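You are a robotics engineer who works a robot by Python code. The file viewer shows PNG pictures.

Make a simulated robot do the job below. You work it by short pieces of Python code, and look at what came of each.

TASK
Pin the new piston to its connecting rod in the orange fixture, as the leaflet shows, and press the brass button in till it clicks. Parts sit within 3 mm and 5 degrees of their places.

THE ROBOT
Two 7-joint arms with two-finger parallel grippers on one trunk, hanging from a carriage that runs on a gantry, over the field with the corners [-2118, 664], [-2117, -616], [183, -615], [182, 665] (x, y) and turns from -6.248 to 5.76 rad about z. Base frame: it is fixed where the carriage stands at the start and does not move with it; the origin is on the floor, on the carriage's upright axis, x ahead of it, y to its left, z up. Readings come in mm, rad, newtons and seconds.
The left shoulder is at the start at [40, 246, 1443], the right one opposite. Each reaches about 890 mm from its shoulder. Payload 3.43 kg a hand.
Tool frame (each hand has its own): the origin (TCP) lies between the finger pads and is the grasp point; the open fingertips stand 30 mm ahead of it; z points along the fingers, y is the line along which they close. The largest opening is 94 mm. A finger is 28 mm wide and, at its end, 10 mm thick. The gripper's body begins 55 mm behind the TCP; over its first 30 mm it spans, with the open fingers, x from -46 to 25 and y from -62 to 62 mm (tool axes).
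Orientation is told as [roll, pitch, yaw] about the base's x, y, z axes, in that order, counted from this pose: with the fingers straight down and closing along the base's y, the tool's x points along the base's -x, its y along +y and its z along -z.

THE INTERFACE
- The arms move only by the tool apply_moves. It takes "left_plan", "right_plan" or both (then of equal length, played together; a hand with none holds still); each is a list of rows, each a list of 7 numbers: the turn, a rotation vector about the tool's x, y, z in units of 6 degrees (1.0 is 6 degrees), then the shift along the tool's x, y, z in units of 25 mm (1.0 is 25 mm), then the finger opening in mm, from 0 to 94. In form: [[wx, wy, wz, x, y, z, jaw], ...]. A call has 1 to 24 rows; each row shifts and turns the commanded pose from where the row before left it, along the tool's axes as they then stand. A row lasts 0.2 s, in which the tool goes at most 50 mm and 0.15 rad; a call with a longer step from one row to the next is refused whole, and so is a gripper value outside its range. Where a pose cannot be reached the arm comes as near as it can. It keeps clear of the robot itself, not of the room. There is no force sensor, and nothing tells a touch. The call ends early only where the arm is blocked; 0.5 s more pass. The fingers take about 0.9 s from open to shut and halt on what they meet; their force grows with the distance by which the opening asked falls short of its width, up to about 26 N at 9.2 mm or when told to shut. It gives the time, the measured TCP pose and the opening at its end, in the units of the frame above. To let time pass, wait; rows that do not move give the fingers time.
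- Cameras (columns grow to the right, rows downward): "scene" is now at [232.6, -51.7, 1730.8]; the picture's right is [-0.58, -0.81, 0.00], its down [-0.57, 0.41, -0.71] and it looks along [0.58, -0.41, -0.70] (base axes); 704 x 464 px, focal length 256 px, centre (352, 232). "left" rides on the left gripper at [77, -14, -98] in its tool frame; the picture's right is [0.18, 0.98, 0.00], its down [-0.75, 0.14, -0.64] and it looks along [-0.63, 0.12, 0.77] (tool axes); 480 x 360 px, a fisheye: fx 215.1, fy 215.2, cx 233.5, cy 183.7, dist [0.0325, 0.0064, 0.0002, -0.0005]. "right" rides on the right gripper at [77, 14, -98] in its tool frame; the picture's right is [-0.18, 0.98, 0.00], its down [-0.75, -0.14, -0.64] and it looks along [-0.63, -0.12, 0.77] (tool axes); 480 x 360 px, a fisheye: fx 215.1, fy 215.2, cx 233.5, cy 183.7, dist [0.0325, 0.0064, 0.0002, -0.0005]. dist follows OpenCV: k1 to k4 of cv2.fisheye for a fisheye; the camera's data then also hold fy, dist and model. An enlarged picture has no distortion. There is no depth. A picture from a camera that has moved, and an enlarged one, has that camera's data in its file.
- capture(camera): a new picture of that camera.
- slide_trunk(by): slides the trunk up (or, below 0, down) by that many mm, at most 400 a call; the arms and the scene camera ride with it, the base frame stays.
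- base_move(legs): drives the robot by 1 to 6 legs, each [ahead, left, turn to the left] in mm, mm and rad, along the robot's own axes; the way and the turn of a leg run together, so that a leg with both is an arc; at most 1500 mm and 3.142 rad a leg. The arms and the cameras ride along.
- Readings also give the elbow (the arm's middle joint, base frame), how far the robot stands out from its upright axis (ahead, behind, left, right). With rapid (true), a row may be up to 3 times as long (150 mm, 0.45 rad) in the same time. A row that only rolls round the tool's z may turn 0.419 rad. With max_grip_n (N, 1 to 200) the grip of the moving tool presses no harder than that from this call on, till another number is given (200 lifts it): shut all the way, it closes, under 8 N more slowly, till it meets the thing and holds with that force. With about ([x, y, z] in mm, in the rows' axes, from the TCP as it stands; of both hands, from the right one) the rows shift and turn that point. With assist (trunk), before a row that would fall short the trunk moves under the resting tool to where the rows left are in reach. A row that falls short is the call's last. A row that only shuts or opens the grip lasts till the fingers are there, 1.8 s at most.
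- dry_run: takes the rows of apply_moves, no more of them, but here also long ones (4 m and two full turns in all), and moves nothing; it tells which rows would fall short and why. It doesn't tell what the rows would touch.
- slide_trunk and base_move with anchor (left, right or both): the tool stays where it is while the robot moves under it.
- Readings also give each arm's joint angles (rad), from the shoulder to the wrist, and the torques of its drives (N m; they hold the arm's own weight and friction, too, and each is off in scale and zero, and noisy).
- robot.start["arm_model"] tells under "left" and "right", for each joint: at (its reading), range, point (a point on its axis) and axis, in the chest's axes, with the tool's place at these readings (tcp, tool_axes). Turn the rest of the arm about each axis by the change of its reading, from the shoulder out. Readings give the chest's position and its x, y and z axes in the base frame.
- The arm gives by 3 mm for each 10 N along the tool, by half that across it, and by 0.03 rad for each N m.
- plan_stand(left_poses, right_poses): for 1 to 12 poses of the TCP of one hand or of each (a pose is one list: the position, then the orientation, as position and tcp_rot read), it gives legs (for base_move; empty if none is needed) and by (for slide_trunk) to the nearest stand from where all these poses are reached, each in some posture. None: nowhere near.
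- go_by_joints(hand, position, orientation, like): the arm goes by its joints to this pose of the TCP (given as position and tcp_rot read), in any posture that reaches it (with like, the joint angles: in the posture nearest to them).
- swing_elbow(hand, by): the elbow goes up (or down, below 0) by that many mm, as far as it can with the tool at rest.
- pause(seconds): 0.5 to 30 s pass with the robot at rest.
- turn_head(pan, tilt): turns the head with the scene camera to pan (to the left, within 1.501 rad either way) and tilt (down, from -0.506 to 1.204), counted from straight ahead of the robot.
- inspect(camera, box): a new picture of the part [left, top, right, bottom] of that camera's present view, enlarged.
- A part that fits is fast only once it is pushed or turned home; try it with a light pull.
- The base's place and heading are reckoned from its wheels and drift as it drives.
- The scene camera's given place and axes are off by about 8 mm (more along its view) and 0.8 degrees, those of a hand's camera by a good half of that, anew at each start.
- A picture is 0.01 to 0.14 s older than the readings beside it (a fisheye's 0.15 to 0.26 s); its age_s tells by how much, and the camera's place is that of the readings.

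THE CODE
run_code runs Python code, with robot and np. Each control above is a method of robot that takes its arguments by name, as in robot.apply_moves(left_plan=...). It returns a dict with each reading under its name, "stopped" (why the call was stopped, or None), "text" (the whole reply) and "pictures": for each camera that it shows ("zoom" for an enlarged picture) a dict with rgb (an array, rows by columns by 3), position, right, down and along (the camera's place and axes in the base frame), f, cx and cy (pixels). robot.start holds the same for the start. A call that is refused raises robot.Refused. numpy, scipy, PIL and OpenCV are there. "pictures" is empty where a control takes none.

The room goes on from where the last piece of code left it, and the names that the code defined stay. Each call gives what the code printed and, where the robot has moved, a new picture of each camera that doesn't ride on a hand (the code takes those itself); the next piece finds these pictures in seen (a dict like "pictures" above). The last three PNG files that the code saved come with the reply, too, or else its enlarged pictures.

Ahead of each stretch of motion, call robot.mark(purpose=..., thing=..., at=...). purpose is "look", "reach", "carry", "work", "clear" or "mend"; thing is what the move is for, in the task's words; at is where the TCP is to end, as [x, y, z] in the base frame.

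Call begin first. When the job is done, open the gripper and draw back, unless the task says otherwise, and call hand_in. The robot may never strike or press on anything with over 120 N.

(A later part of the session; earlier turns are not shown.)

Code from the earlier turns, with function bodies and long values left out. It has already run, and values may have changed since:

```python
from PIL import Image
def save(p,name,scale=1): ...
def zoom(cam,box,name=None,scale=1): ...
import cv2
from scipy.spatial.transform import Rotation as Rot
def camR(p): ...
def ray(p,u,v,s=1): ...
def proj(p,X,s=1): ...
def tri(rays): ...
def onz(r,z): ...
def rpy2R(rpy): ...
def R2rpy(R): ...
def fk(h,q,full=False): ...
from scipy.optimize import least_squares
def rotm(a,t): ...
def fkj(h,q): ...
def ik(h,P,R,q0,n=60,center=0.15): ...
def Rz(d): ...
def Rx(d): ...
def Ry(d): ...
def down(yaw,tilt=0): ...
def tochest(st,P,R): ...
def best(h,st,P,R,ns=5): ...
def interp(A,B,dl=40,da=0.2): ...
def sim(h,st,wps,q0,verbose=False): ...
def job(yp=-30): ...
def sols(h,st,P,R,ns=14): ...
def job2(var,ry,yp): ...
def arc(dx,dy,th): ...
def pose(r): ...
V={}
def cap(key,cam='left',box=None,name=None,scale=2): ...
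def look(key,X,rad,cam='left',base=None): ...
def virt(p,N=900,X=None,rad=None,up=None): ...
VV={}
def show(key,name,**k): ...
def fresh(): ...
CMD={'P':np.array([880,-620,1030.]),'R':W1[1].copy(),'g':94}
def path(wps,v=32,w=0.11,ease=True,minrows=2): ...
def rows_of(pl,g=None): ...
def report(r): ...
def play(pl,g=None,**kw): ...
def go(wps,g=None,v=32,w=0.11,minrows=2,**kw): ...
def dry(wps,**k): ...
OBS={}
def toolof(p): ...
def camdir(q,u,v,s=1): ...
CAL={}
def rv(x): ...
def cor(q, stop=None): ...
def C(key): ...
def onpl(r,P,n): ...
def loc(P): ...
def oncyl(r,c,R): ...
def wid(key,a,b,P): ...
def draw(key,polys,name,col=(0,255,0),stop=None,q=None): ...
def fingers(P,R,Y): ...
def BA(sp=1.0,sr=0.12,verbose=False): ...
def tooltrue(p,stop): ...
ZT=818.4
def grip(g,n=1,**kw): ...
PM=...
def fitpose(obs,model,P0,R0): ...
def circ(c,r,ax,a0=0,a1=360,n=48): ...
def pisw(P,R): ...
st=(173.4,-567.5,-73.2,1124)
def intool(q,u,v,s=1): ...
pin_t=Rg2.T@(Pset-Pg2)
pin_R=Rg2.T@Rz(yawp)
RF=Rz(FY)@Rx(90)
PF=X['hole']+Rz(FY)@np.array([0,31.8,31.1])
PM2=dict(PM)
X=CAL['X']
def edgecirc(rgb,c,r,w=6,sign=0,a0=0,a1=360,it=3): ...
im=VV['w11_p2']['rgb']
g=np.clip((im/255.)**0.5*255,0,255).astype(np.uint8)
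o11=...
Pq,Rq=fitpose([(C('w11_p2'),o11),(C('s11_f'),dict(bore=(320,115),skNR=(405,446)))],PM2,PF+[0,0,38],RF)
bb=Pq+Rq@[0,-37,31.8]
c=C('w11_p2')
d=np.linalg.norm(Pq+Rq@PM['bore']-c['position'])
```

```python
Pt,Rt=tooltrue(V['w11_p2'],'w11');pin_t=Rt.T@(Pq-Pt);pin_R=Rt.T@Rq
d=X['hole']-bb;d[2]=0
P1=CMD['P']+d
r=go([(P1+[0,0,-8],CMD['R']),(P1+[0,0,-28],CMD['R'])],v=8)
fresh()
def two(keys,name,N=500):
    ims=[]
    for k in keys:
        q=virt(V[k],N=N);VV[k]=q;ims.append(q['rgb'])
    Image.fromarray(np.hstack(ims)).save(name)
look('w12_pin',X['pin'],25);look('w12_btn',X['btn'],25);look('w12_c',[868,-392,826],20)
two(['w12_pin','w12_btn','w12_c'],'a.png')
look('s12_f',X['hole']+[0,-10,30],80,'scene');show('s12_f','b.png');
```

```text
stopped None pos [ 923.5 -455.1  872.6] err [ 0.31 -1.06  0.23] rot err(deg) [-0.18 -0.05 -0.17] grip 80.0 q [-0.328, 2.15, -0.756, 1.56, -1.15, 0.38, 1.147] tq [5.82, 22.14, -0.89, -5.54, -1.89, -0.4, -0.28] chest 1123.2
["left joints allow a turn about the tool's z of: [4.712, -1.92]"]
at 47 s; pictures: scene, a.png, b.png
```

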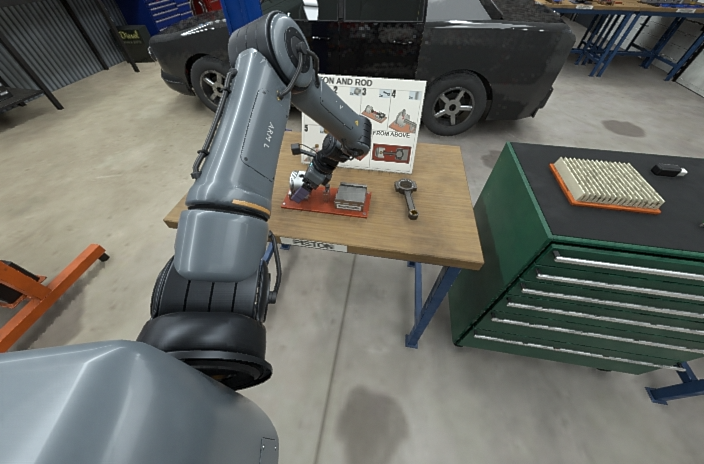

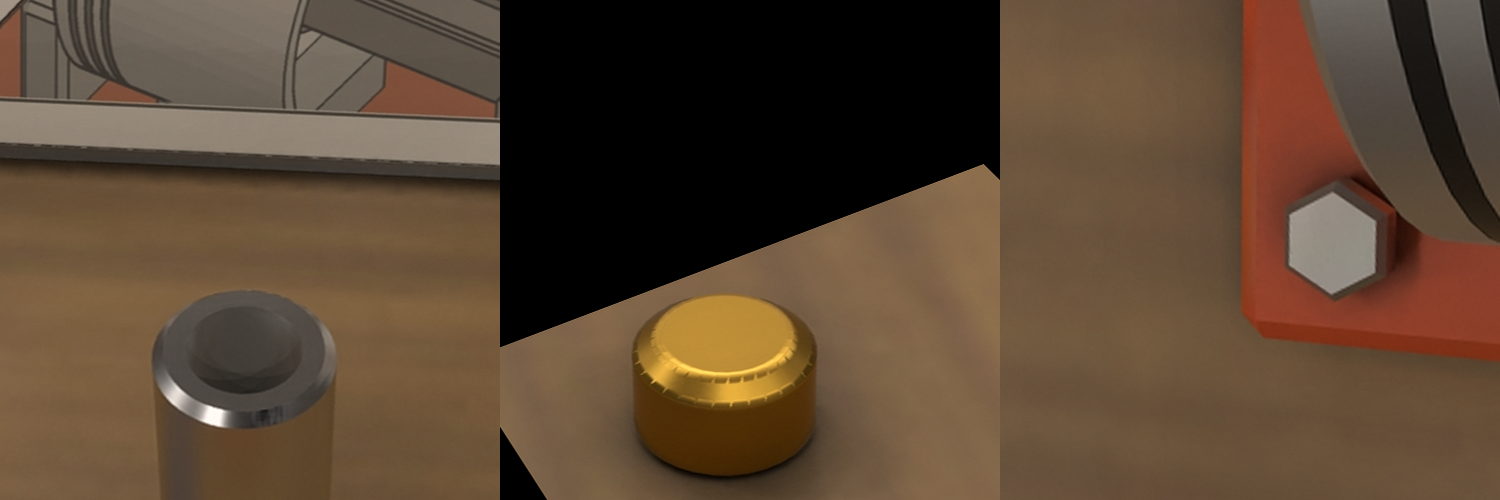

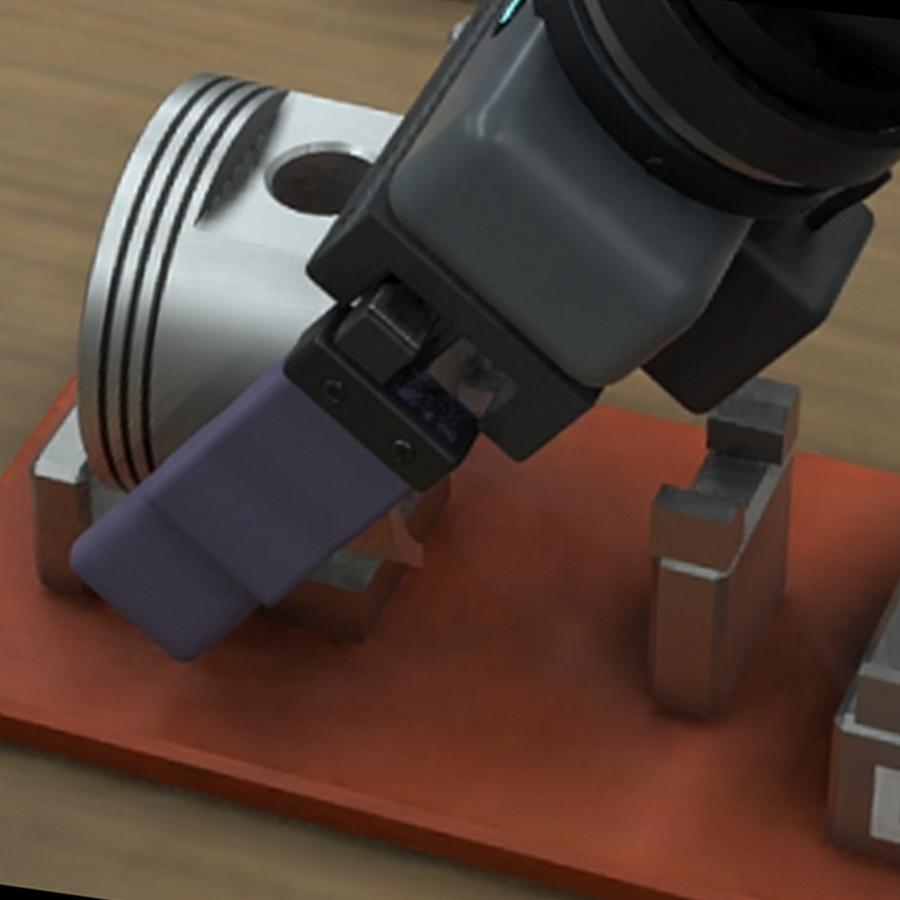

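```python
def locate(stop,obs,sp=1.0,sr=0.1):
    # pose correction of one stop from known points
    L=[(VV[k],n,uv) for k,o in obs.items() for n,uv in o.items()]
    def res(s):
        CAL['s'][stop]=s;out=[]
        for q,n,uv in L:
            o,d=ray(cor(q,stop),*uv);v=CAL['X'][n]-o;out.append(np.cross(v,d)/(0.1+0.0007*np.linalg.norm(v)))
        return np.r_[np.concatenate(out),s[:3]/sr,s[3:]/sp]
    so=least_squares(res,np.zeros(6),loss='soft_l1',f_scale=2);CAL['s'][stop]=so.x
    print('locate',stop,so.x,'resid(sigma)',np.linalg.norm(so.fun[:-6].reshape(-1,3),axis=1))
    return tooltrue(L[0][0],stop)
Pt,Rt=locate('w12',{'w12_pin':dict(pin=(245,350)),'w12_btn':dict(btn=(225,334)),'w12_c':dict(plNL=(255,319),boltNL=(333,243))})
bb=Pt+Rt@(pin_t+pin_R@[0,-37,31.8]);fl=Pt+Rt@(pin_t+pin_R@[0,-31.1,31.8])
print(Pt,CMD['P'],'button',bb,'hole',X['hole'],'flat',fl,Rot.from_matrix(Rt@pin_R@RF.T).as_rotvec(degrees=True))
print('tip low',min((Pt+Rt@[a,b,30])[2] for a in(-14,14) for b in(-45,45)),'plate',X['plNL'][2])
```

```text
locate w12 [-0.03  0.03  0.01  1.25 -0.17 -0.57] resid(sigma) [0.46 0.45 0.76 0.62]
[ 922.87 -455.35  872.67] [ 923.19 -454.04  872.37] button [ 923.02 -455.62  844.17] hole [ 922.26 -454.67  840.76] flat [ 923.01 -455.63  850.07] [ 0.13 -0.13 -0.11]
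tip low 840.3684058171824 plate 828.8296107058055
at 47 s; pictures: none, as the robot has not moved
```

```python
P2=CMD['P']+[-0.7,0.9,0]
r=go([(P2+[0,0,-2.5],CMD['R']),(P2+[0,0,-9.9],CMD['R'])],v=4)
fresh()
look('w13_pin',X['pin'],25);look('w13_btn',X['btn'],25);look('w13_c',[868,-392,826],20)
two(['w13_pin','w13_btn','w13_c'],'a.png')
look('s13_f',X['hole']+[0,-10,30],80,'scene');show('s13_f','b.png');
look('w13_p2',PF+[0,-25,31],35);show('w13_p2','c.png');
```

```text
stopped None pos [ 922.8 -451.9  862.9] err [0.31 1.24 0.43] rot err(deg) [-0.18  0.04 -0.1 ] grip 80.0 q [-0.339, 2.129, -0.749, 1.553, -1.145, 0.367, 1.155] tq [5.54, 22.67, 0.19, -4.92, -2.0, -0.4, -0.23] chest 1123.2
["left joints allow a turn about the tool's z of: [4.712, -1.92]"]
at 49 s; pictures: scene, a.png, b.png, c.png
```

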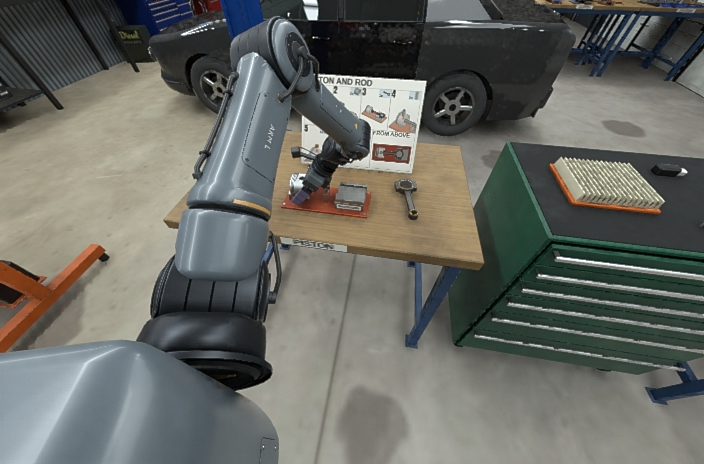

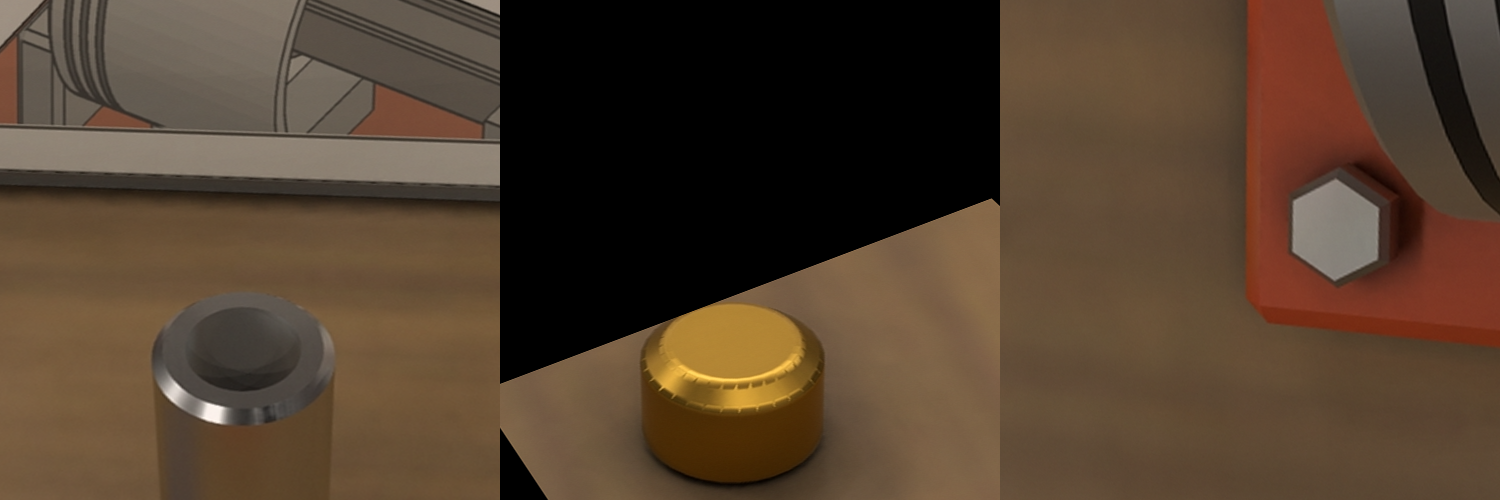

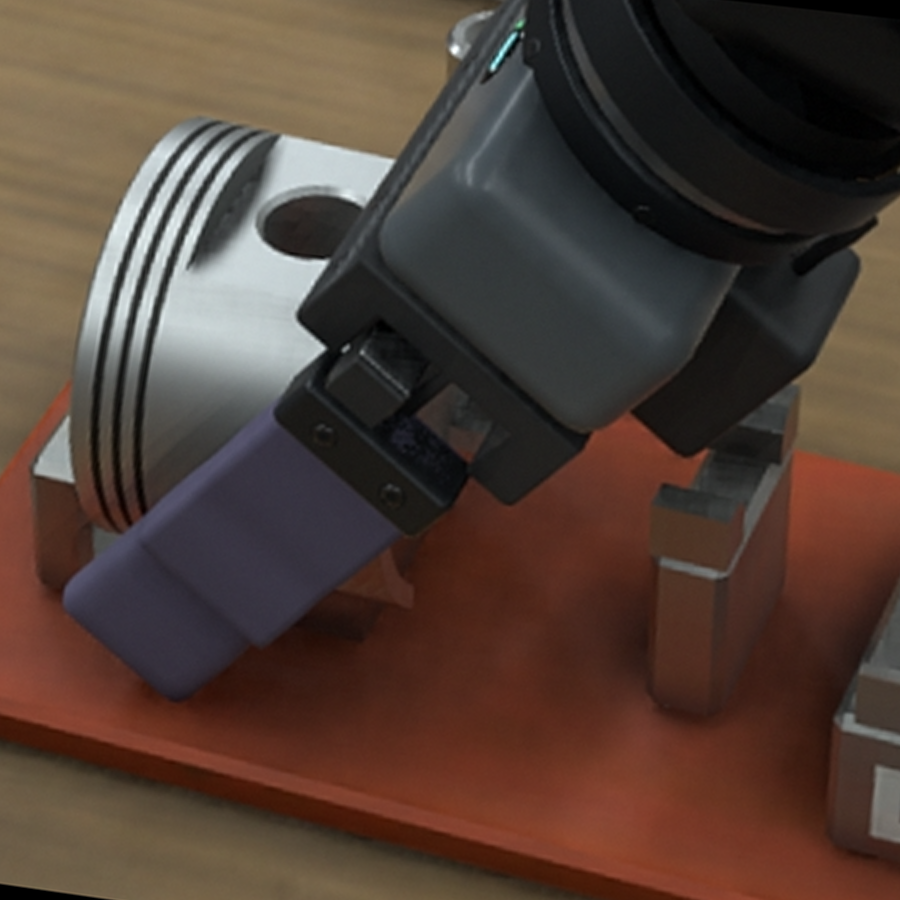

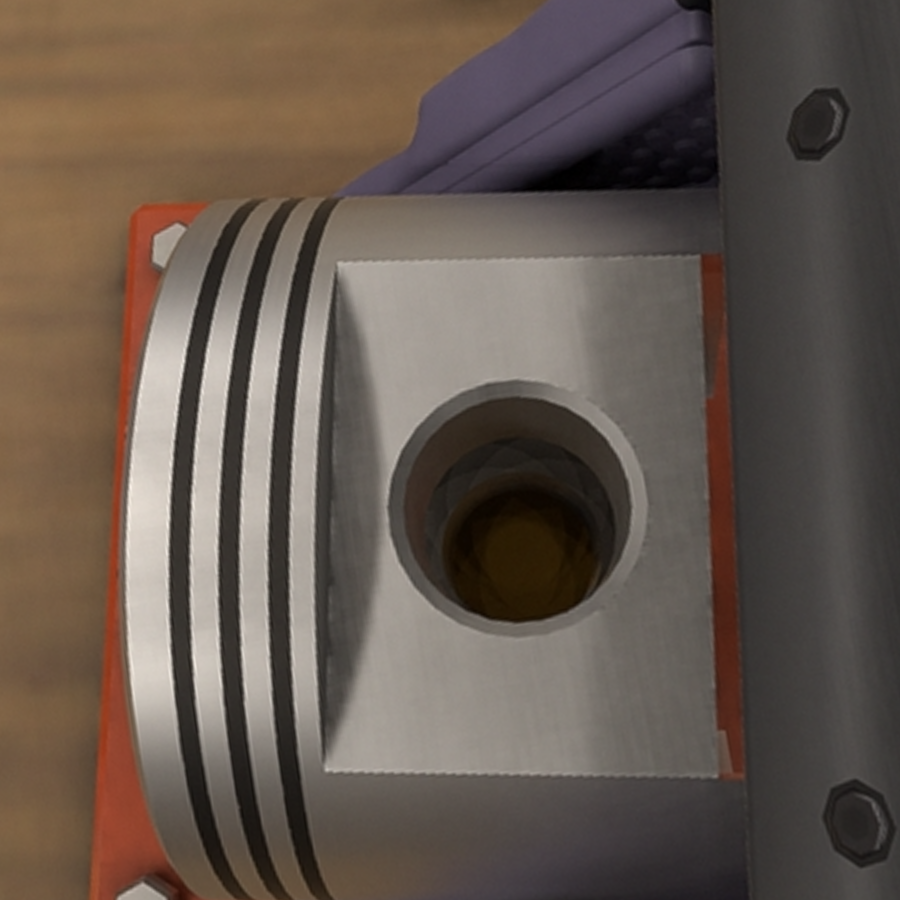

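```python
Pt,Rt=locate('w13',{'w13_pin':dict(pin=(244,348)),'w13_btn':dict(btn=(232,342)),'w13_c':dict(plNL=(261,304),boltNL=(336,230))})
fl=Pt+Rt@(pin_t+pin_R@[0,-31.1,31.8]);print('flat',fl,'hole',X['hole'])
def pispose(key,corners,c0):
    g=np.clip((VV[key]['rgb']/255.)**0.5*255,0,255).astype(np.uint8)
    a=edgecirc(g,c0,128,w=8);b=edgecirc(g,np.array(c0)+[2,24],95,a0=170,a1=370);c=edgecirc(g,np.array(c0)+[3,42],78,a0=170,a1=370);print(a,b,c)
    o=dict(corners);o.update(bore=a[0],bore2=b[0],bore3=c[0])
    Pq,Rq=fitpose([(C(key),o)],PM2,PF,RF);print('bore top',Pq+Rq@PM['bore'],'flat',Pq+Rq@[0,-31.1,31.8],Rot.from_matrix(Rq@RF.T).as_rotvec(degrees=True));return Pq,Rq
pispose('w13_p2',dict(flFL=(700,255),flNL=(718,777),loFL=(336,263),loNL=(324,770)),(518,508))
if abs(fl[2]-X['hole'][2])<1.5:
    robot.mark(purpose='clear',thing='piston',at=[925,-520,960])
    r=grip(94)
    fresh();look('w14_p2',PF+[0,-25,31],35);show('w14_p2','c.png')
    look('w14_pin',X['pin'],25);look('w14_btn',X['btn'],25);look('w14_c',[868,-392,826],20)
    two(['w14_pin','w14_btn','w14_c'],'a.png')
```

```text
locate w13 [ 0.03  0.    0.07  0.41 -0.13 -1.34] resid(sigma) [0.04 0.52 1.32 0.93]
flat [ 922.03 -454.17  841.42] hole [ 922.26 -454.67  840.76]
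(array([517.45, 508.16]), np.float64(128.9478197209593), np.float64(0.46654000972753806)) (array([519.33, 532.56]), np.float64(95.62951583835056), np.float64(0.26465301073346836)) (array([520.39, 549.73]), np.float64(78.08422197676678), np.float64(0.663989178983627))
fit resid [0.22 0.18 0.28 0.2  0.12 0.16 0.01]
bore top [ 921.97 -454.35  903.66] flat [ 921.92 -454.16  841.46] [ 0.17  0.04 -0.1 ]
stopped None pos [ 922.8 -451.9  862.9] err [0.31 1.24 0.43] rot err(deg) [-0.18 -0.05 -0.17] grip 93.9 q [-0.339, 2.129, -0.749, 1.555, -1.145, 0.365, 1.155] tq [4.63, 21.42, 0.2, -5.71, -1.52, -0.16, -0.3] chest 1123.2
["left joints allow a turn about the tool's z of: [4.712, -1.92]"]
at 49 s; pictures: scene, c.png, a.png
```

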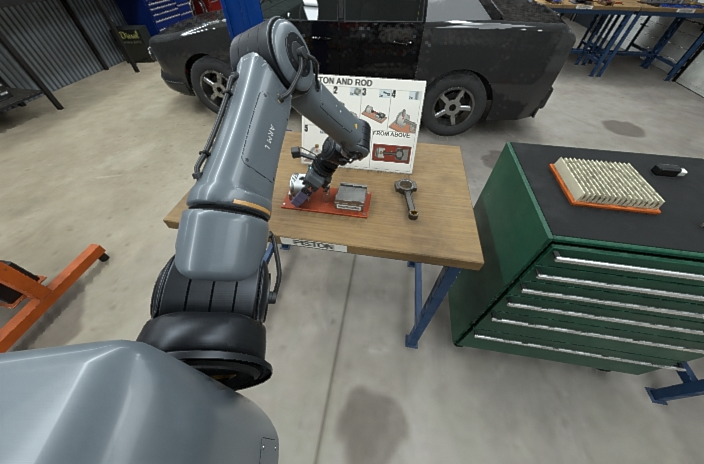

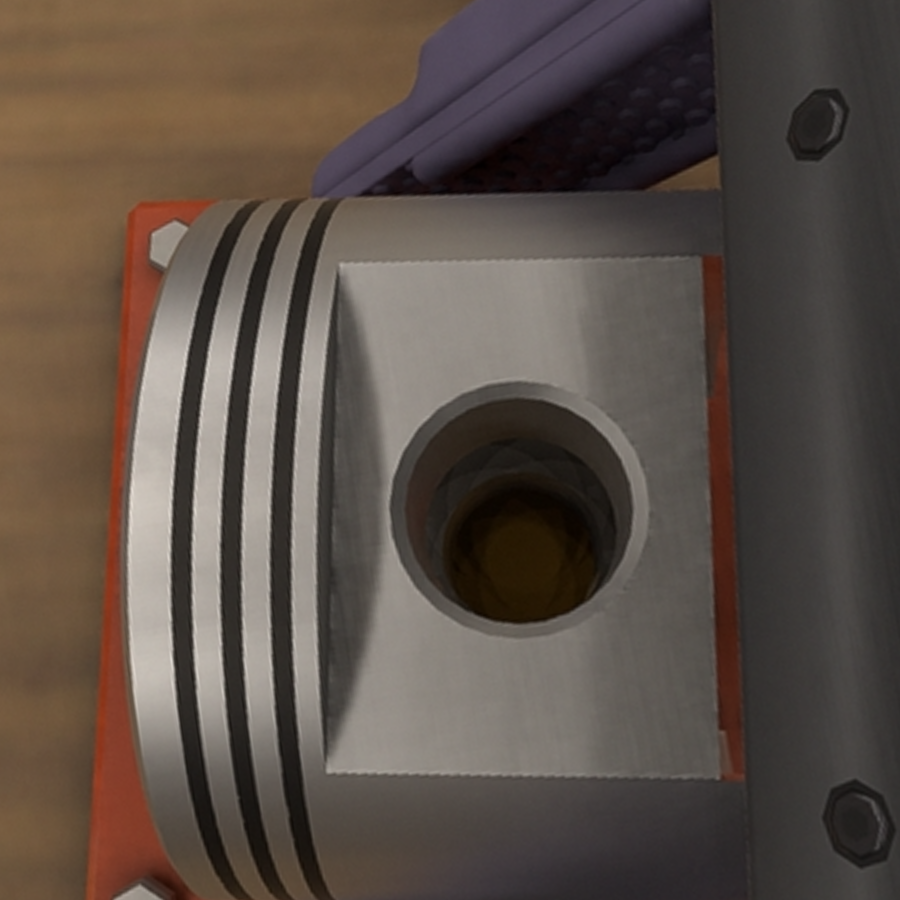

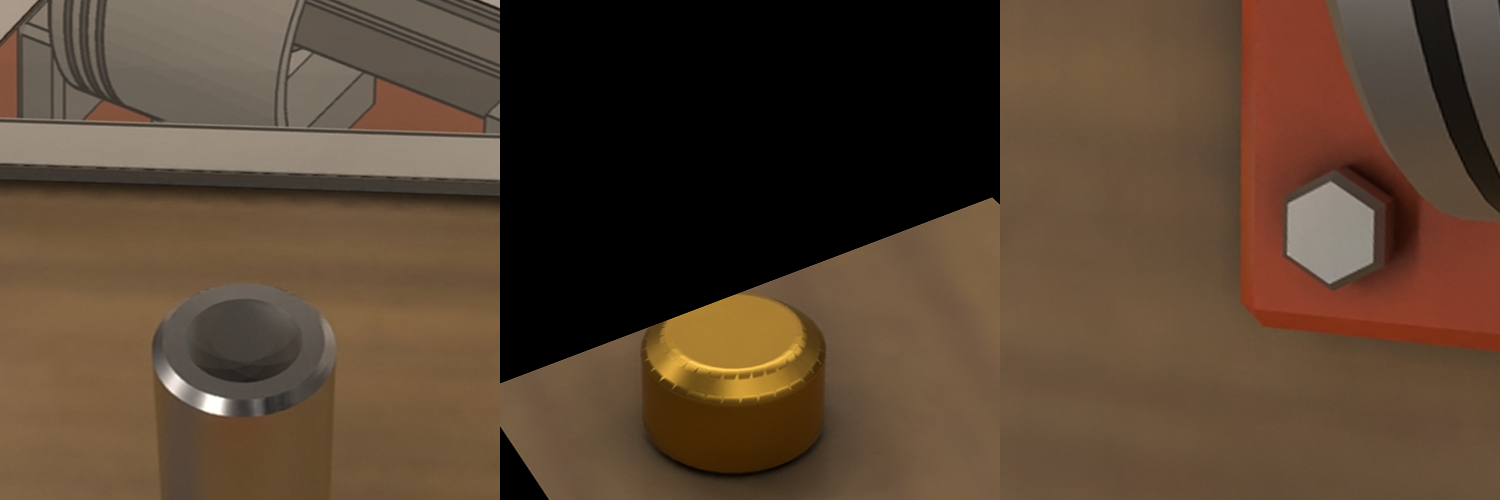

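```python
Pt,Rt=locate('w14',{'w14_pin':dict(pin=(244,339)),'w14_c':dict(plNL=(255,307),boltNL=(331,232))})
PIS=pispose('w14_p2',dict(flFL=(702,257),flNL=(720,778),loFL=(338,264),loNL=(326,771)),(520,509))
show('w1_rod','a.png');
look('s14_rod',[968,-795,835],100,'scene');show('s14_rod','b.png');
```

```text
locate w14 [ 0.02 -0.01  0.04  0.23 -0.21 -0.14] resid(sigma) [0.22 1.12 0.82]
(array([519.02, 509.31]), np.float64(128.87716207874288), np.float64(0.3460664371891369)) (array([520.3 , 533.05]), np.float64(95.45916615785902), np.float64(0.32161416589160297)) (array([521.84, 551.44]), np.float64(79.41222317495232), np.float64(0.3695060343149379))
fit resid [0.17 0.16 0.29 0.22 0.14 0.09 0.04]
bore top [ 921.84 -454.51  902.36] flat [ 921.71 -454.33  840.16] [ 0.16  0.12 -0.11]
at 49 s; pictures: a.png, b.png
```

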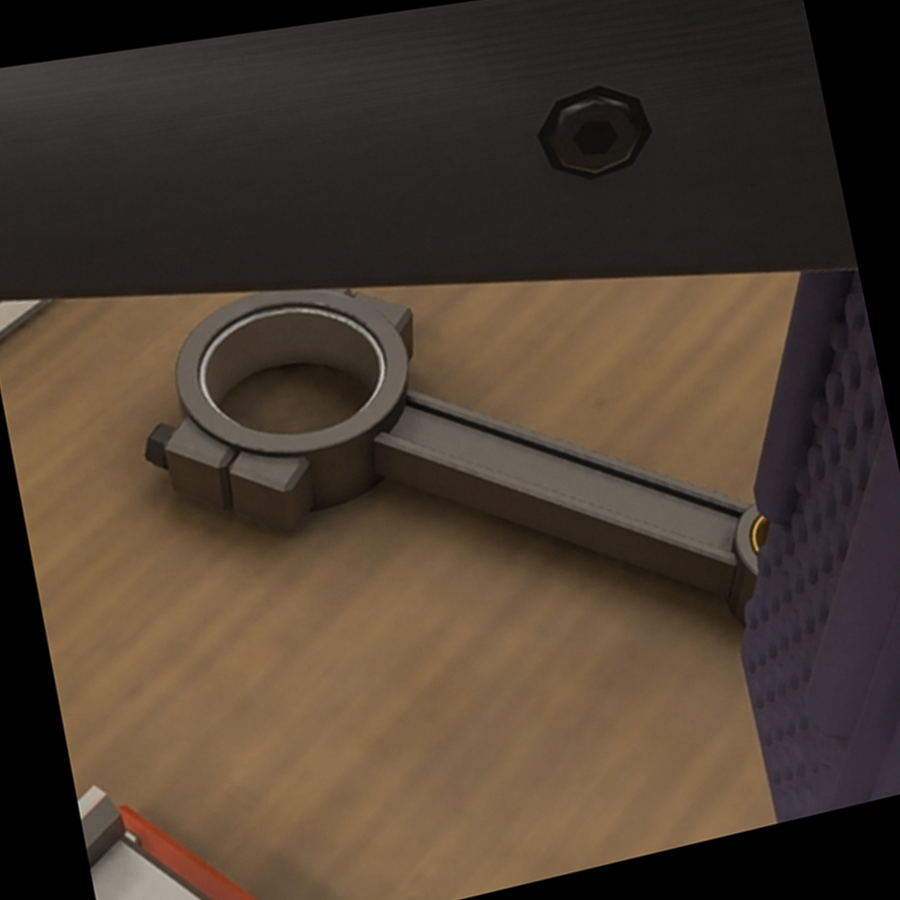

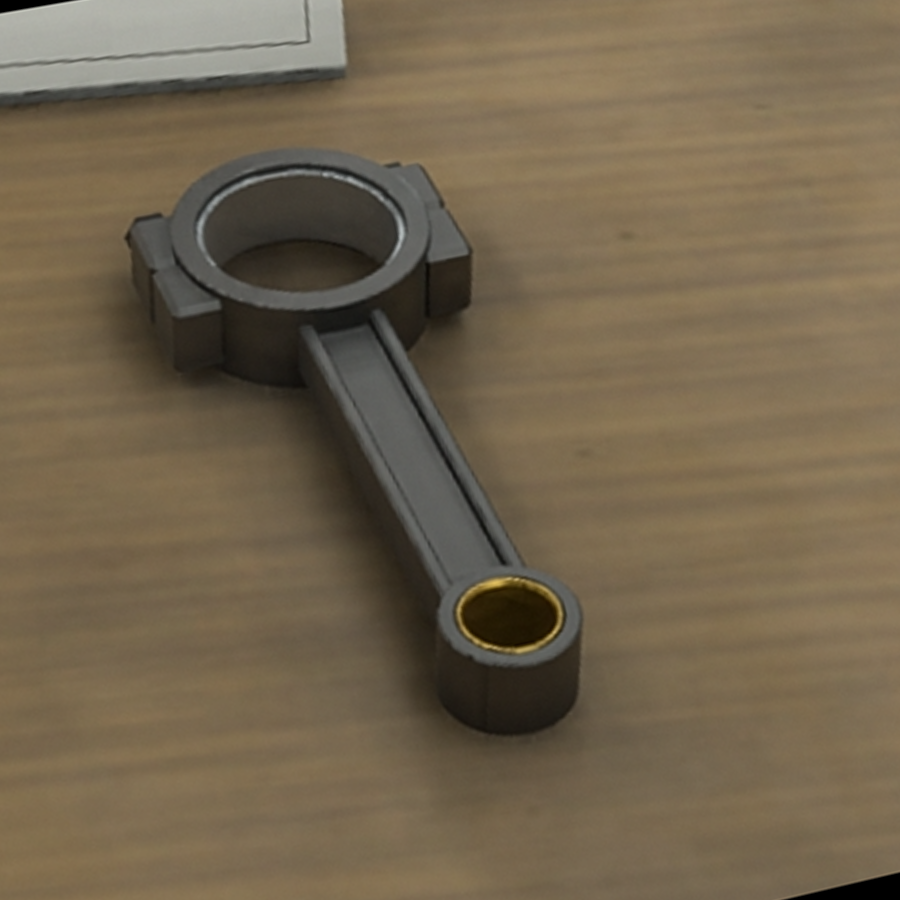

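```python
cs=cor(VV['s14_rod'],'s11')
big,e=tri([ray(C('w1_rod'),293,370),ray(cs,301,228)]);print('big',big,e)
for z in (big[2],big[2]-2,big[2]-4): print('small',onz(ray(cs,510,614),z),np.linalg.norm(onz(ray(cs,510,614),z)-big))
print('shank',tri([ray(C('w1_rod'),376,437),ray(cs,301,327)]),tri([ray(C('w1_rod'),732,561),ray(cs,441,596)]))
V['w1_rod'].keys()
def wid(c,a,b,P):
    r1,r2=ray(c,*a),ray(c,*b);return np.linalg.norm(P-r1[0])*np.arccos(r1[1]@r2[1])
sm=onz(ray(cs,510,614),big[2]-3)
print('ring OD',wid(cs,(170,232),(431,226),big),'small OD',wid(cs,(438,622),(582,612),sm),'small base',oncyl(ray(cs,508,734),sm,15),'big base',oncyl(ray(cs,280,387),big,30))
u=(big-sm);u[2]=0;u/=np.linalg.norm(u);yr=np.degrees(np.arctan2(u[1],u[0]));print('yaw',yr)
Prg=big-u*43;Prg[2]=ZT+33;print(Prg)
for zc in (1124,1070):
  sim('left',st[:3]+(zc,),[('a',(CMD['P']-CMD['R'][:,2]*75,CMD['R'])),('b',([930,-620,975],down(-50,12))),('pre',(Prg+[0,0,80],down(yr))),('g',(Prg,down(yr))),('up',(Prg+[0,0,80],down(yr))),('m',([950,-650,945],down(-45))),('p',([923,-585,895],down(-90)))],r['left_joint angles'],True)
```

```text
big [1028.97 -783.51  840.69] [0.2, 0.2]
small [ 894.38 -811.75  840.69] 137.52148518714827
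small [ 896.47 -812.11  838.69] 135.55714918572838
small [ 898.57 -812.47  836.69] 133.62783924067259
shank (array([ 999.06, -780.31,  836.31]), [0.4, 0.4]) (array([ 906.59, -799.29,  836.34]), [0.3, 0.3])
ring OD 60.180503674584415 small OD 29.90267656848758 small base [ 882.7  -809.97  817.62] big base [1000.16 -775.14  817.89]
yaw 12.351068685215907
[ 986.96 -792.7   851.4 ]
a [-0.4   2.28 -0.66  1.56 -1.19  0.51  1.15] 0.27 0.0 elbow [ 709. -555. 1303.] wrist [ 923. -616. 1071.]
b [-0.23  2.27 -0.55  1.38 -1.15  0.88  1.76] 0.27 0.0 elbow [ 700. -528. 1319.] wrist [ 955. -650. 1161.]
pre [-0.9   2.21  0.2   0.86 -1.18  0.8   2.89] 0.11 0.0 elbow [ 730. -630. 1229.] wrist [ 987. -793. 1121.]
g [-1.09  2.13  0.36  0.87 -1.07  0.69  2.95] 0.05 0.0 elbow [ 742. -628. 1186.] wrist [ 987. -793. 1041.]
up [-0.93  2.2   0.26  0.83 -1.23  0.77  2.84] 0.16 0.0 elbow [ 732. -631. 1223.] wrist [ 987. -793. 1121.]
m [-0.    2.08 -0.49  1.41 -1.17  0.58  1.9 ] 0.22 0.0 elbow [ 719. -474. 1277.] wrist [ 950. -650. 1135.]
p [ 0.2   2.16 -0.89  1.65 -0.88  0.53  1.22] 0.4 0.0 elbow [ 699. -436. 1293.] wrist [ 923. -585. 1085.]
a [-0.35  2.39 -0.72  1.57 -1.2   0.61  1.09] 0.18 0.0 elbow [ 686. -562. 1281.] wrist [ 923. -616. 1071.]
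b [-0.25  2.38 -0.58  1.34 -1.18  1.01  1.69] 0.17 0.0 elbow [ 680. -543. 1290.] wrist [ 955. -650. 1161.]
pre [-0.83  2.29  0.07  0.81 -1.23  0.93  2.83] 0.17 0.0 elbow [ 717. -641. 1199.] wrist [ 987. -793. 1121.]
g [-0.96  2.17  0.27  0.87 -1.16  0.74  2.89] 0.11 0.0 elbow [ 735. -628. 1160.] wrist [ 987. -793. 1041.]
up [-0.86  2.28  0.13  0.77 -1.28  0.91  2.78] 0.18 0.0 elbow [ 718. -643. 1194.] wrist [ 987. -793. 1121.]
m [-0.04  2.21 -0.5   1.4  -1.16  0.72  1.89] 0.19 0.0 elbow [ 699. -486. 1259.] wrist [ 950. -650. 1135.]
p [ 0.19  2.26 -0.85  1.64 -0.92  0.63  1.2 ] 0.31 0.0 elbow [ 680. -438. 1268.] wrist [ 923. -585. 1085.]
at 49 s; pictures: none, as the robot has not moved
```

```python
Rrg=down(yr,0)
back=(CMD['P']-CMD['R'][:,2]*80,CMD['R'])
wps=[back,([926,-560,965],down(-75,25)),([960,-720,960],down(-15,4)),(Prg+[-5,0,62],Rrg)]
pl=path(wps,v=35,w=0.13);print(len(pl))
print(robot.dry_run(left_plan=rows_of(path(wps+[(Prg,Rrg)],v=45,w=0.14))[:24])['text'])
```

```text
19
every row is in reach
at 49 s; pictures: scene
```

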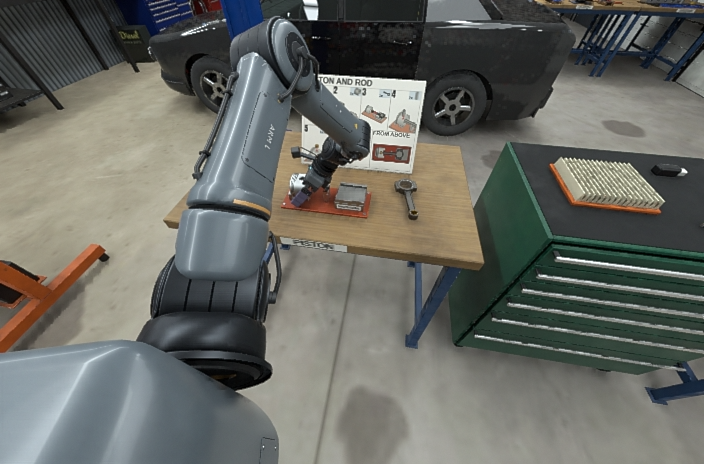

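```python
g=[94]*7+[48]*(len(pl)-7)
robot.mark(purpose='reach',thing='connecting rod',at=[float(a) for a in Prg])
r=play(pl,g)
fresh();save(V['_left'],'c.png',2)
look('w15_sm',sm+[10,0,0],35);look('w15_big',big+[-15,0,0],55)
show('w15_sm','a.png');show('w15_big','b.png');
look('w15_bolt',[900,-655,835],55);
```

```text
stopped None pos [ 981.9 -793.4  914.1] err [-0.06 -0.7   0.7 ] rot err(deg) [0.06 0.25 0.08] grip 47.8 q [-0.887, 2.192, 0.185, 0.923, -1.126, 0.773, 2.944] tq [14.73, 13.29, 1.93, -6.45, -0.06, -0.05, -0.37] chest 1122.8
["left joints allow a turn about the tool's z of: [6.283, -0.349]"]
at 54 s; pictures: scene, c.png, a.png, b.png
```

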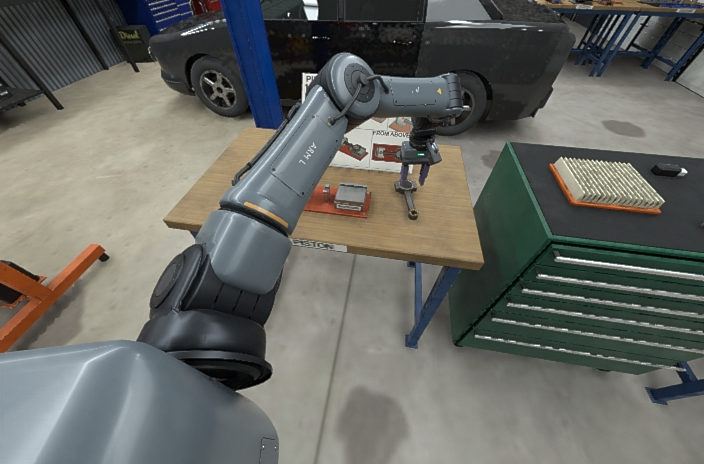

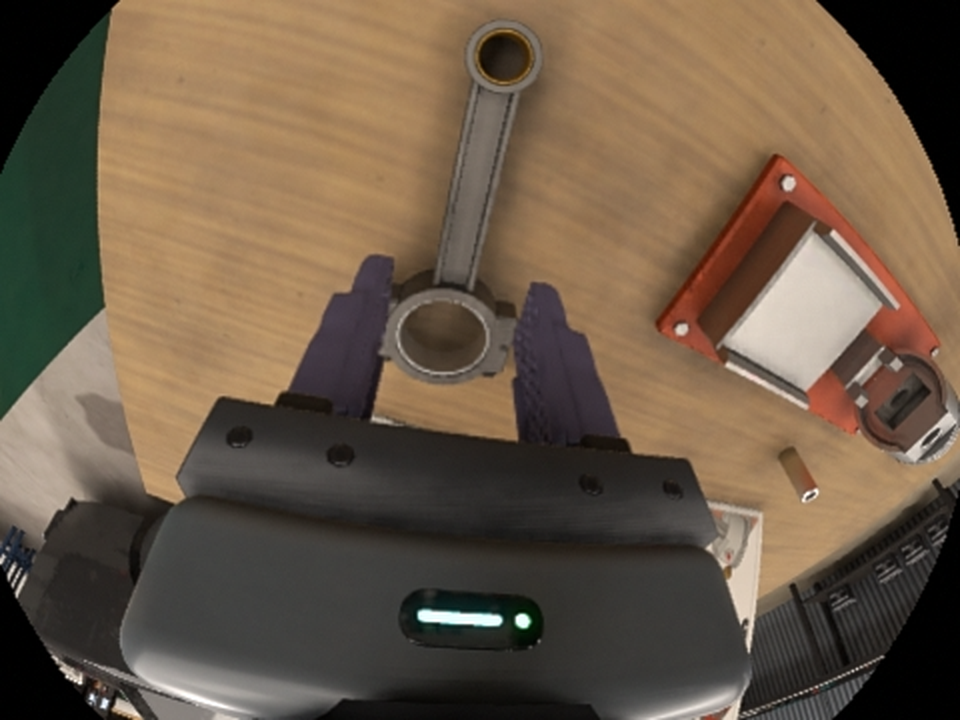

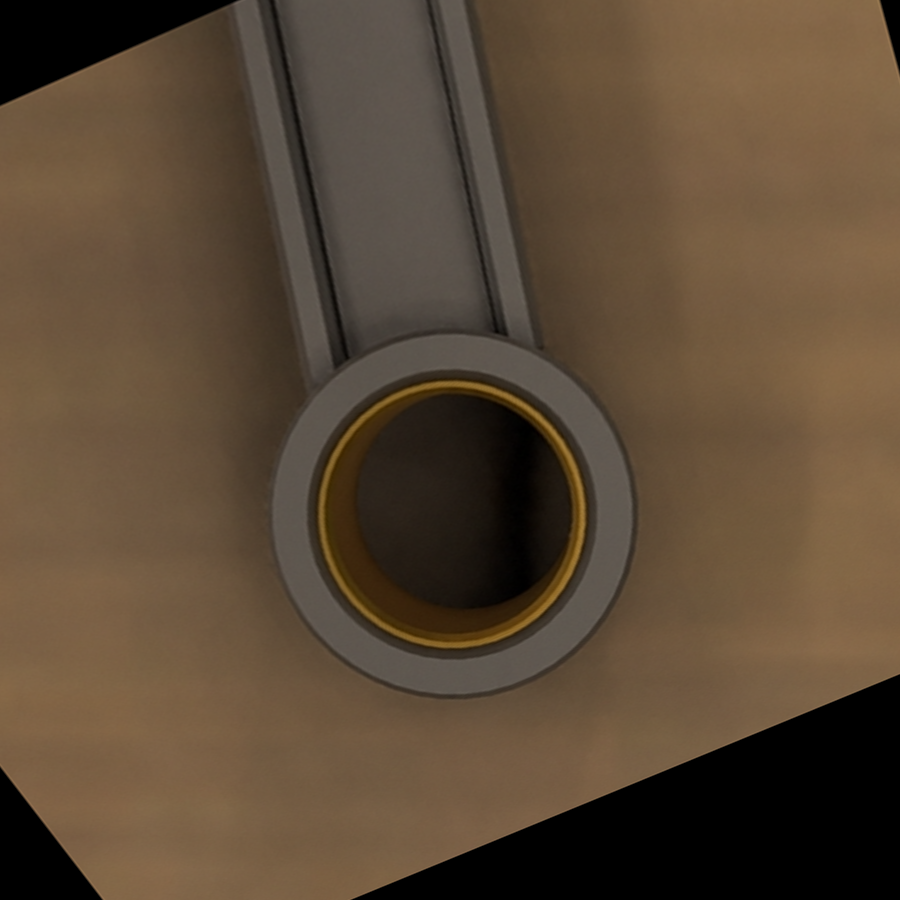

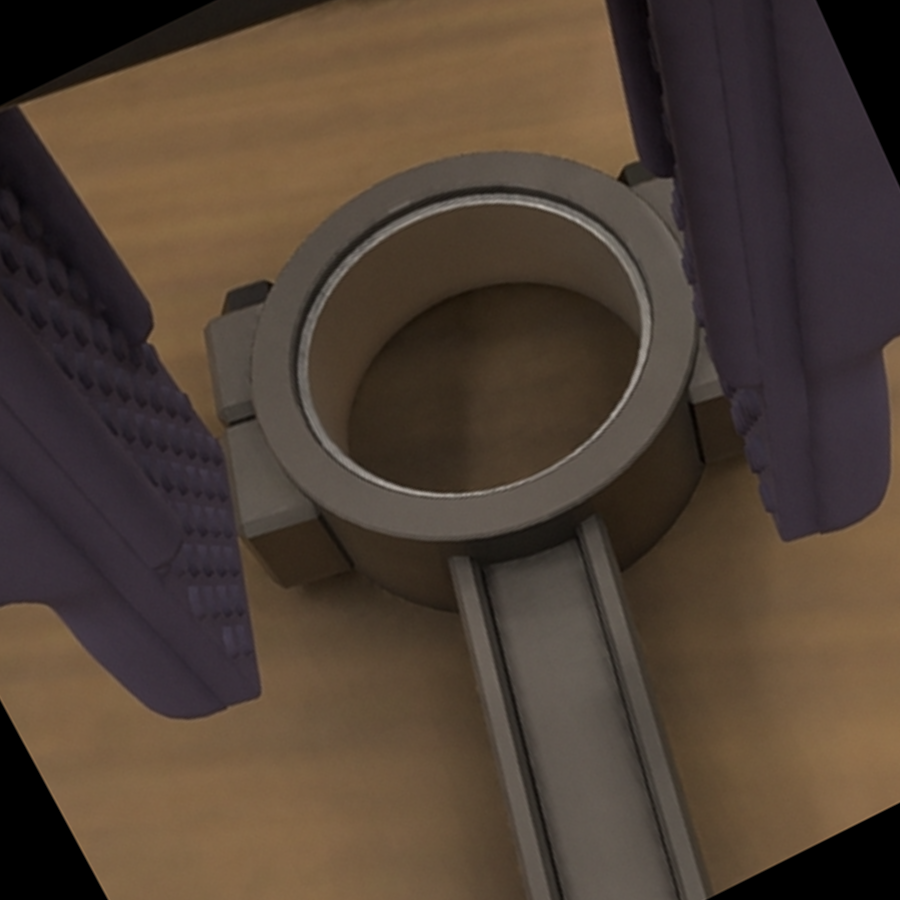

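```python
look('w15_b1',X['boltFR'],18);look('w15_b2',X['boltNR'],18);look('w15_pin',X['pin'],25)
two(['w15_b1','w15_b2','w15_pin'],'a.png')
look('w15_pis',[922,-500,872],60);show('w15_pis','b.png')
look('w15_tray',[923,-640,860],55);show('w15_tray','c.png');
```

```text
at 54 s; pictures: a.png, b.png, c.png
```

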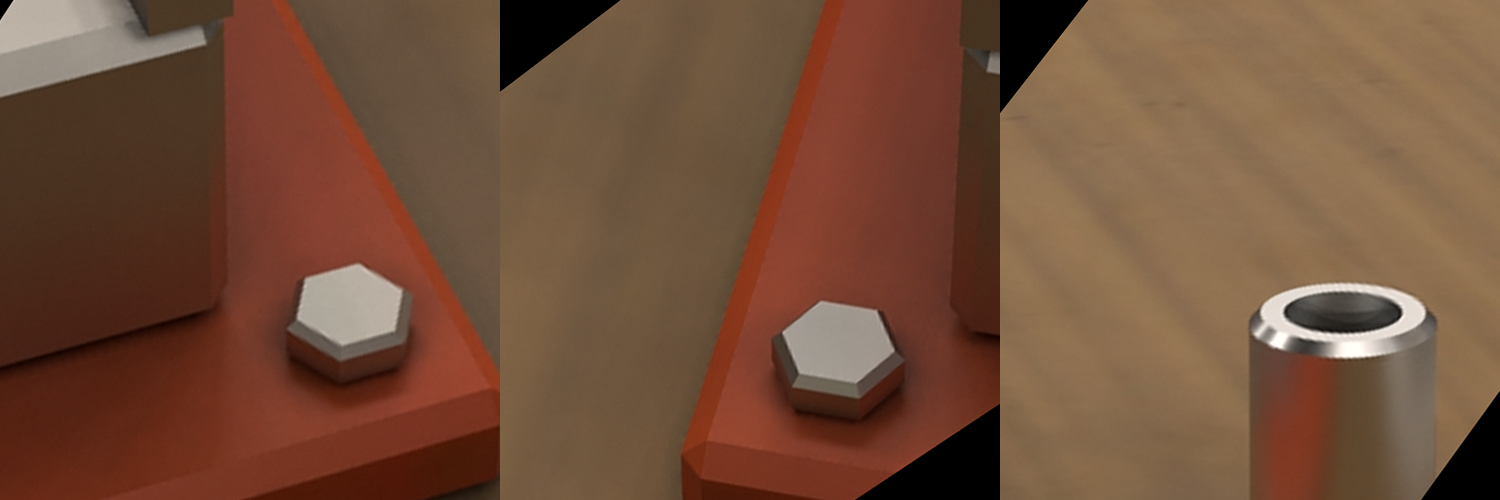

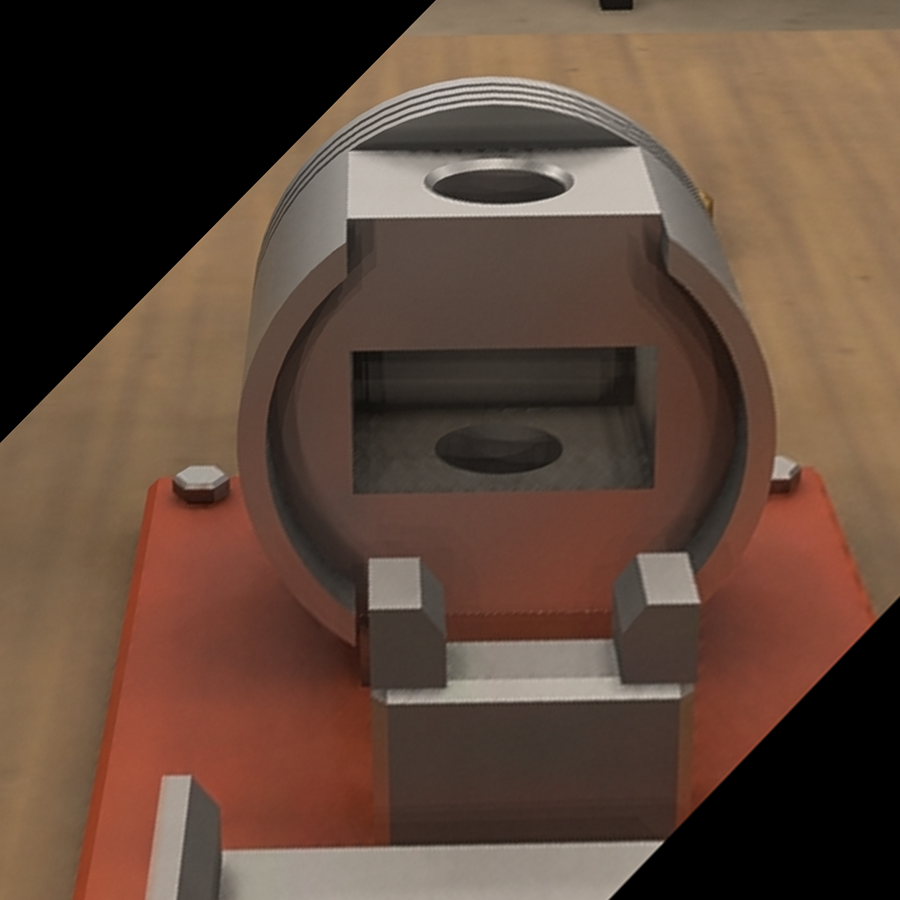

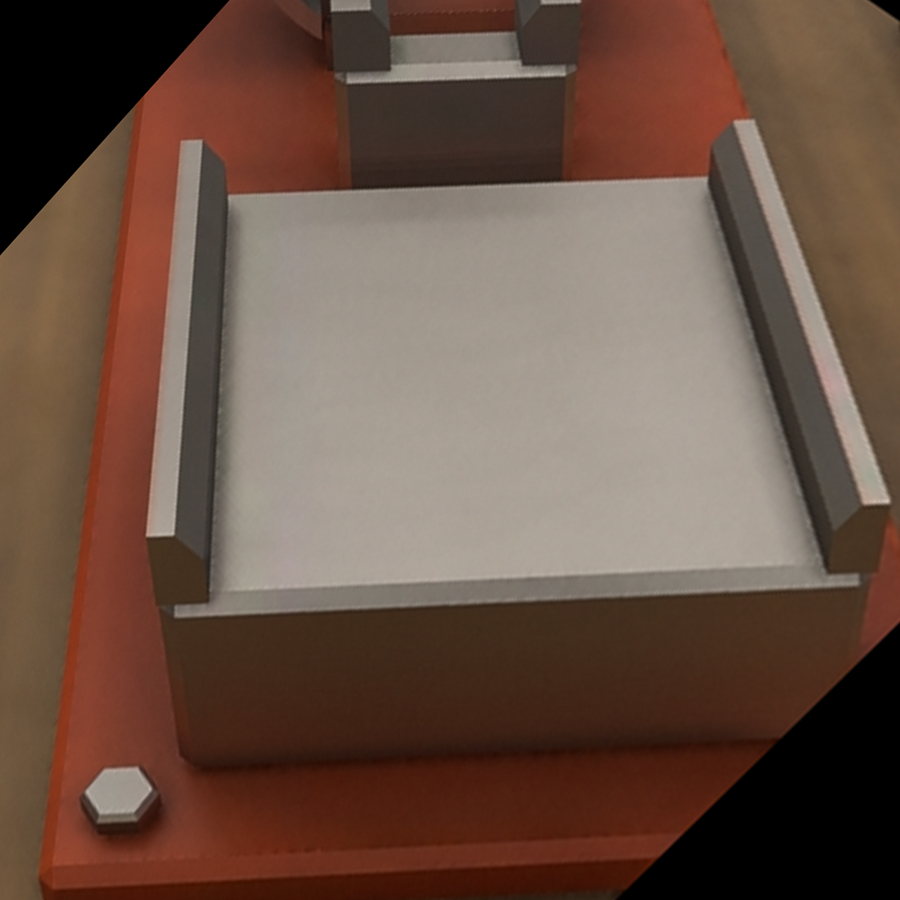

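```python
OBS['w15_b1']=dict(boltFR=(349,305));OBS['w15_b2']=dict(boltNR=(339,342));OBS['w15_pin']=dict(pin=(343,312))
OBS['w15_pis']=dict(boltNL=(202,475),fNoL=(368,559),fNiL=(419,558),fNiR=(421,608),fNoR=(369,609),fFiL=(637,553),fFoL=(687,552),fFoR=(699,602),fFiR=(646,604),rNoL=(162,776),rNiL=(191,775),pTop=(499,180),pNflat=(347,218),pFflat=(661,213))
OBS['w15_tray']=dict(rNoL=(181,141),rNiL=(203,140),rFiL=(733,121),rFoL=(754,120),rNoR=(146,537),rFoR=(890,502),boltNR=(120,790))
OBS['w14_p2']=dict(pTop=(519,509.3),pFflat=(702,257),pNflat=(720,778),boltFL=(171,246));OBS['w14_pin']=dict(pin=(244,339));OBS['w14_c']=dict(plNL=(255,307),boltNL=(331,232))
def ellfit(key,P,r,n=(0,0,1.),w=5,sign=0,a0=0,a1=360,c=None,it=4,gam=0.6):
    # fit a horizontal circle (centre x,y and radius at fixed z) to image edges
    c=c or C(key);g=cv2.GaussianBlur((np.clip(c['rgb']/255.,0,1)**gam*255).astype(np.float32),(0,0),1.2);P=np.array(P,float)
    for k in range(it):
        pts=[];ww=w if k<2 else w/2
        for t in np.radians(np.arange(a0,a1,3)):
            d=np.array([np.cos(t),np.sin(t),0]);px=np.linalg.norm(np.diff(proj(c,np.array([P+d*r,P+d*(r+1)])),axis=0))
            s=r+np.arange(-ww,ww,0.25)/px;W=P+np.outer(s,d);xy=proj(c,W).astype(np.float32)
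            if xy.min()<2 or xy.max()>g.shape[0]-3: continue
            v=cv2.remap(g,xy[None,:,0],xy[None,:,1],cv2.INTER_LINEAR)[0];gr=np.gradient(v,axis=0)
            if v.sum(1).min()<1: continue
            sc=np.linalg.norm(gr,axis=1) if sign==0 else sign*gr.sum(1);pts.append(W[sc.argmax(),:2])
        pts=np.array(pts);so=least_squares(lambda x:np.linalg.norm(pts-x[:2],axis=1)-x[2],np.r_[P[:2],r],loss='cauchy',f_scale=0.1);P[:2],r=so.x[:2],so.x[2]
    return P,round(r,2),round(float(np.median(np.abs(so.fun))),3)
OBS['w15_big']=dict(big=(476,342));OBS['w1_rod']=dict(big=(293,370));OBS['w15_sm']=dict(small=(452,514));OBS['s14_rod']=dict(big=(301,226),small=(510,614))
BA();X=CAL['X']
for k in('hole','pTop','pin','btn','big','small','fFiR','fNiR','fFiL','fNiL','rFiL','rNiL','rFoR','rNoR','boltFL','boltNL','boltFR','boltNR'): print(k,X[k])
c=C('w15_big');b=ellfit('w15_big',onz(ray(c,476,342),X['big'][2]),23.2,sign=1,w=7);print(b)
s=ellfit('w15_sm',onz(ray(C('w15_sm'),452,514),X['big'][2]-1.7),11.6,sign=1,w=7);print(s)
c=C('w15_pis');ny=np.array([0,1.,0])
print('pocket',[onpl(ray(c,*uv),X['pNflat'],ny) for uv in((352,351),(658,346),(654,488),(353,494))])
print('fork floor',[onpl(ray(c,*uv),X['fNiR'],ny) for uv in((446,687),(622,683))])
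c=C('w15_tray');print('tray floor',[onpl(ray(c,*uv),X['rNoR'],ny) for uv in((209,601),(829,573))])
```

```text
cost 51.1 n 526 mount [[ 0.31  0.32 -0.53  3.02  3.13 -8.54]
 [-0.54  0.47  0.1   6.19  1.66  6.8 ]] sd [0.08 0.09 0.09 0.34 0.3  0.61] fing [13.71 47.94] rms 0.12
stops {'s11': array([-0.01,  0.01,  0.04,  0.09, -0.01, -0.04]), 's14': array([-0.04, -0.  ,  0.03, -0.08,  0.14,  0.11]), 's2': array([ 0.03,  0.01, -0.05,  0.1 ,  0.19, -0.31]), 's4': array([ 0.  , -0.01, -0.02, -0.02, -0.3 ,  0.26]), 'w1': array([ 0.04,  0.13,  0.02,  0.51, -0.17, -1.39]), 'w11': array([-0.02,  0.02, -0.07,  0.19,  0.  ,  0.44]), 'w14': array([-0.02, -0.03,  0.05,  0.35, -0.27, -0.08]), 'w15': array([ 0.05,  0.04,  0.03, -0.1 , -0.26, -0.4 ]), 'w2': array([ 0.  , -0.03, -0.1 , -0.4 ,  0.79, -0.42]), 'w3': array([ 0.04, -0.04, -0.01, -0.77,  1.37,  0.66]), 'w4': array([-0.03, -0.07,  0.18,  1.05, -1.12,  0.06]), 'w7': array([-0.01,  0.02, -0.08, -0.03, -0.68,  1.09])}
worst [('s11_f', 'fFoR', array([-0.2 , -0.65])), ('s2_seat', 'seatNR', array([-0.2 , -0.45])), ('s11_f', 'seatNR', array([ 0.45, -0.15])), ('s2_seat', 'seatFL', array([0.46, 0.11]))]
hole [ 922.38 -454.54  840.76]
pTop [ 921.66 -454.49  902.86]
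pin [1033.6  -445.54  869.04]
btn [ 971.59 -237.54  830.45]
big [1029.39 -782.99  840.08]
small [ 896.6  -811.29  837.65]
fFiR [ 936.39 -536.93  875.3 ]
fNiR [ 909.05 -536.78  875.3 ]
fFiL [ 936.33 -522.86  875.32]
fNiL [ 908.95 -522.8   875.29]
rFiL [ 962.78 -566.75  870.2 ]
rNiL [ 882.87 -566.87  870.16]
rFoR [ 966.38 -654.33  870.17]
rNoR [ 880.13 -655.06  870.18]
boltFL [ 972.44 -398.96  832.16]
boltNL [ 872.18 -399.52  832.16]
boltFR [ 973.53 -659.27  832.16]
boltNR [ 873.21 -659.72  832.18]
(array([1029.66, -782.28,  840.08]), np.float64(22.75), 0.049)
(array([ 896.62, -811.23,  838.38]), np.float64(11.81), 0.017)
pocket [array([ 900.15, -470.55,  882.81]), array([ 943.87, -470.55,  882.92]), array([ 943.87, -470.55,  860.65]), array([ 899.85, -470.55,  860.41])]
fork floor [array([ 911.92, -536.78,  864.35]), array([ 933.53, -536.78,  864.5 ])]
tray floor [array([ 886.41, -655.06,  859.61]), array([ 960.29, -655.06,  859.84])]
at 54 s; pictures: none, as the robot has not moved
```

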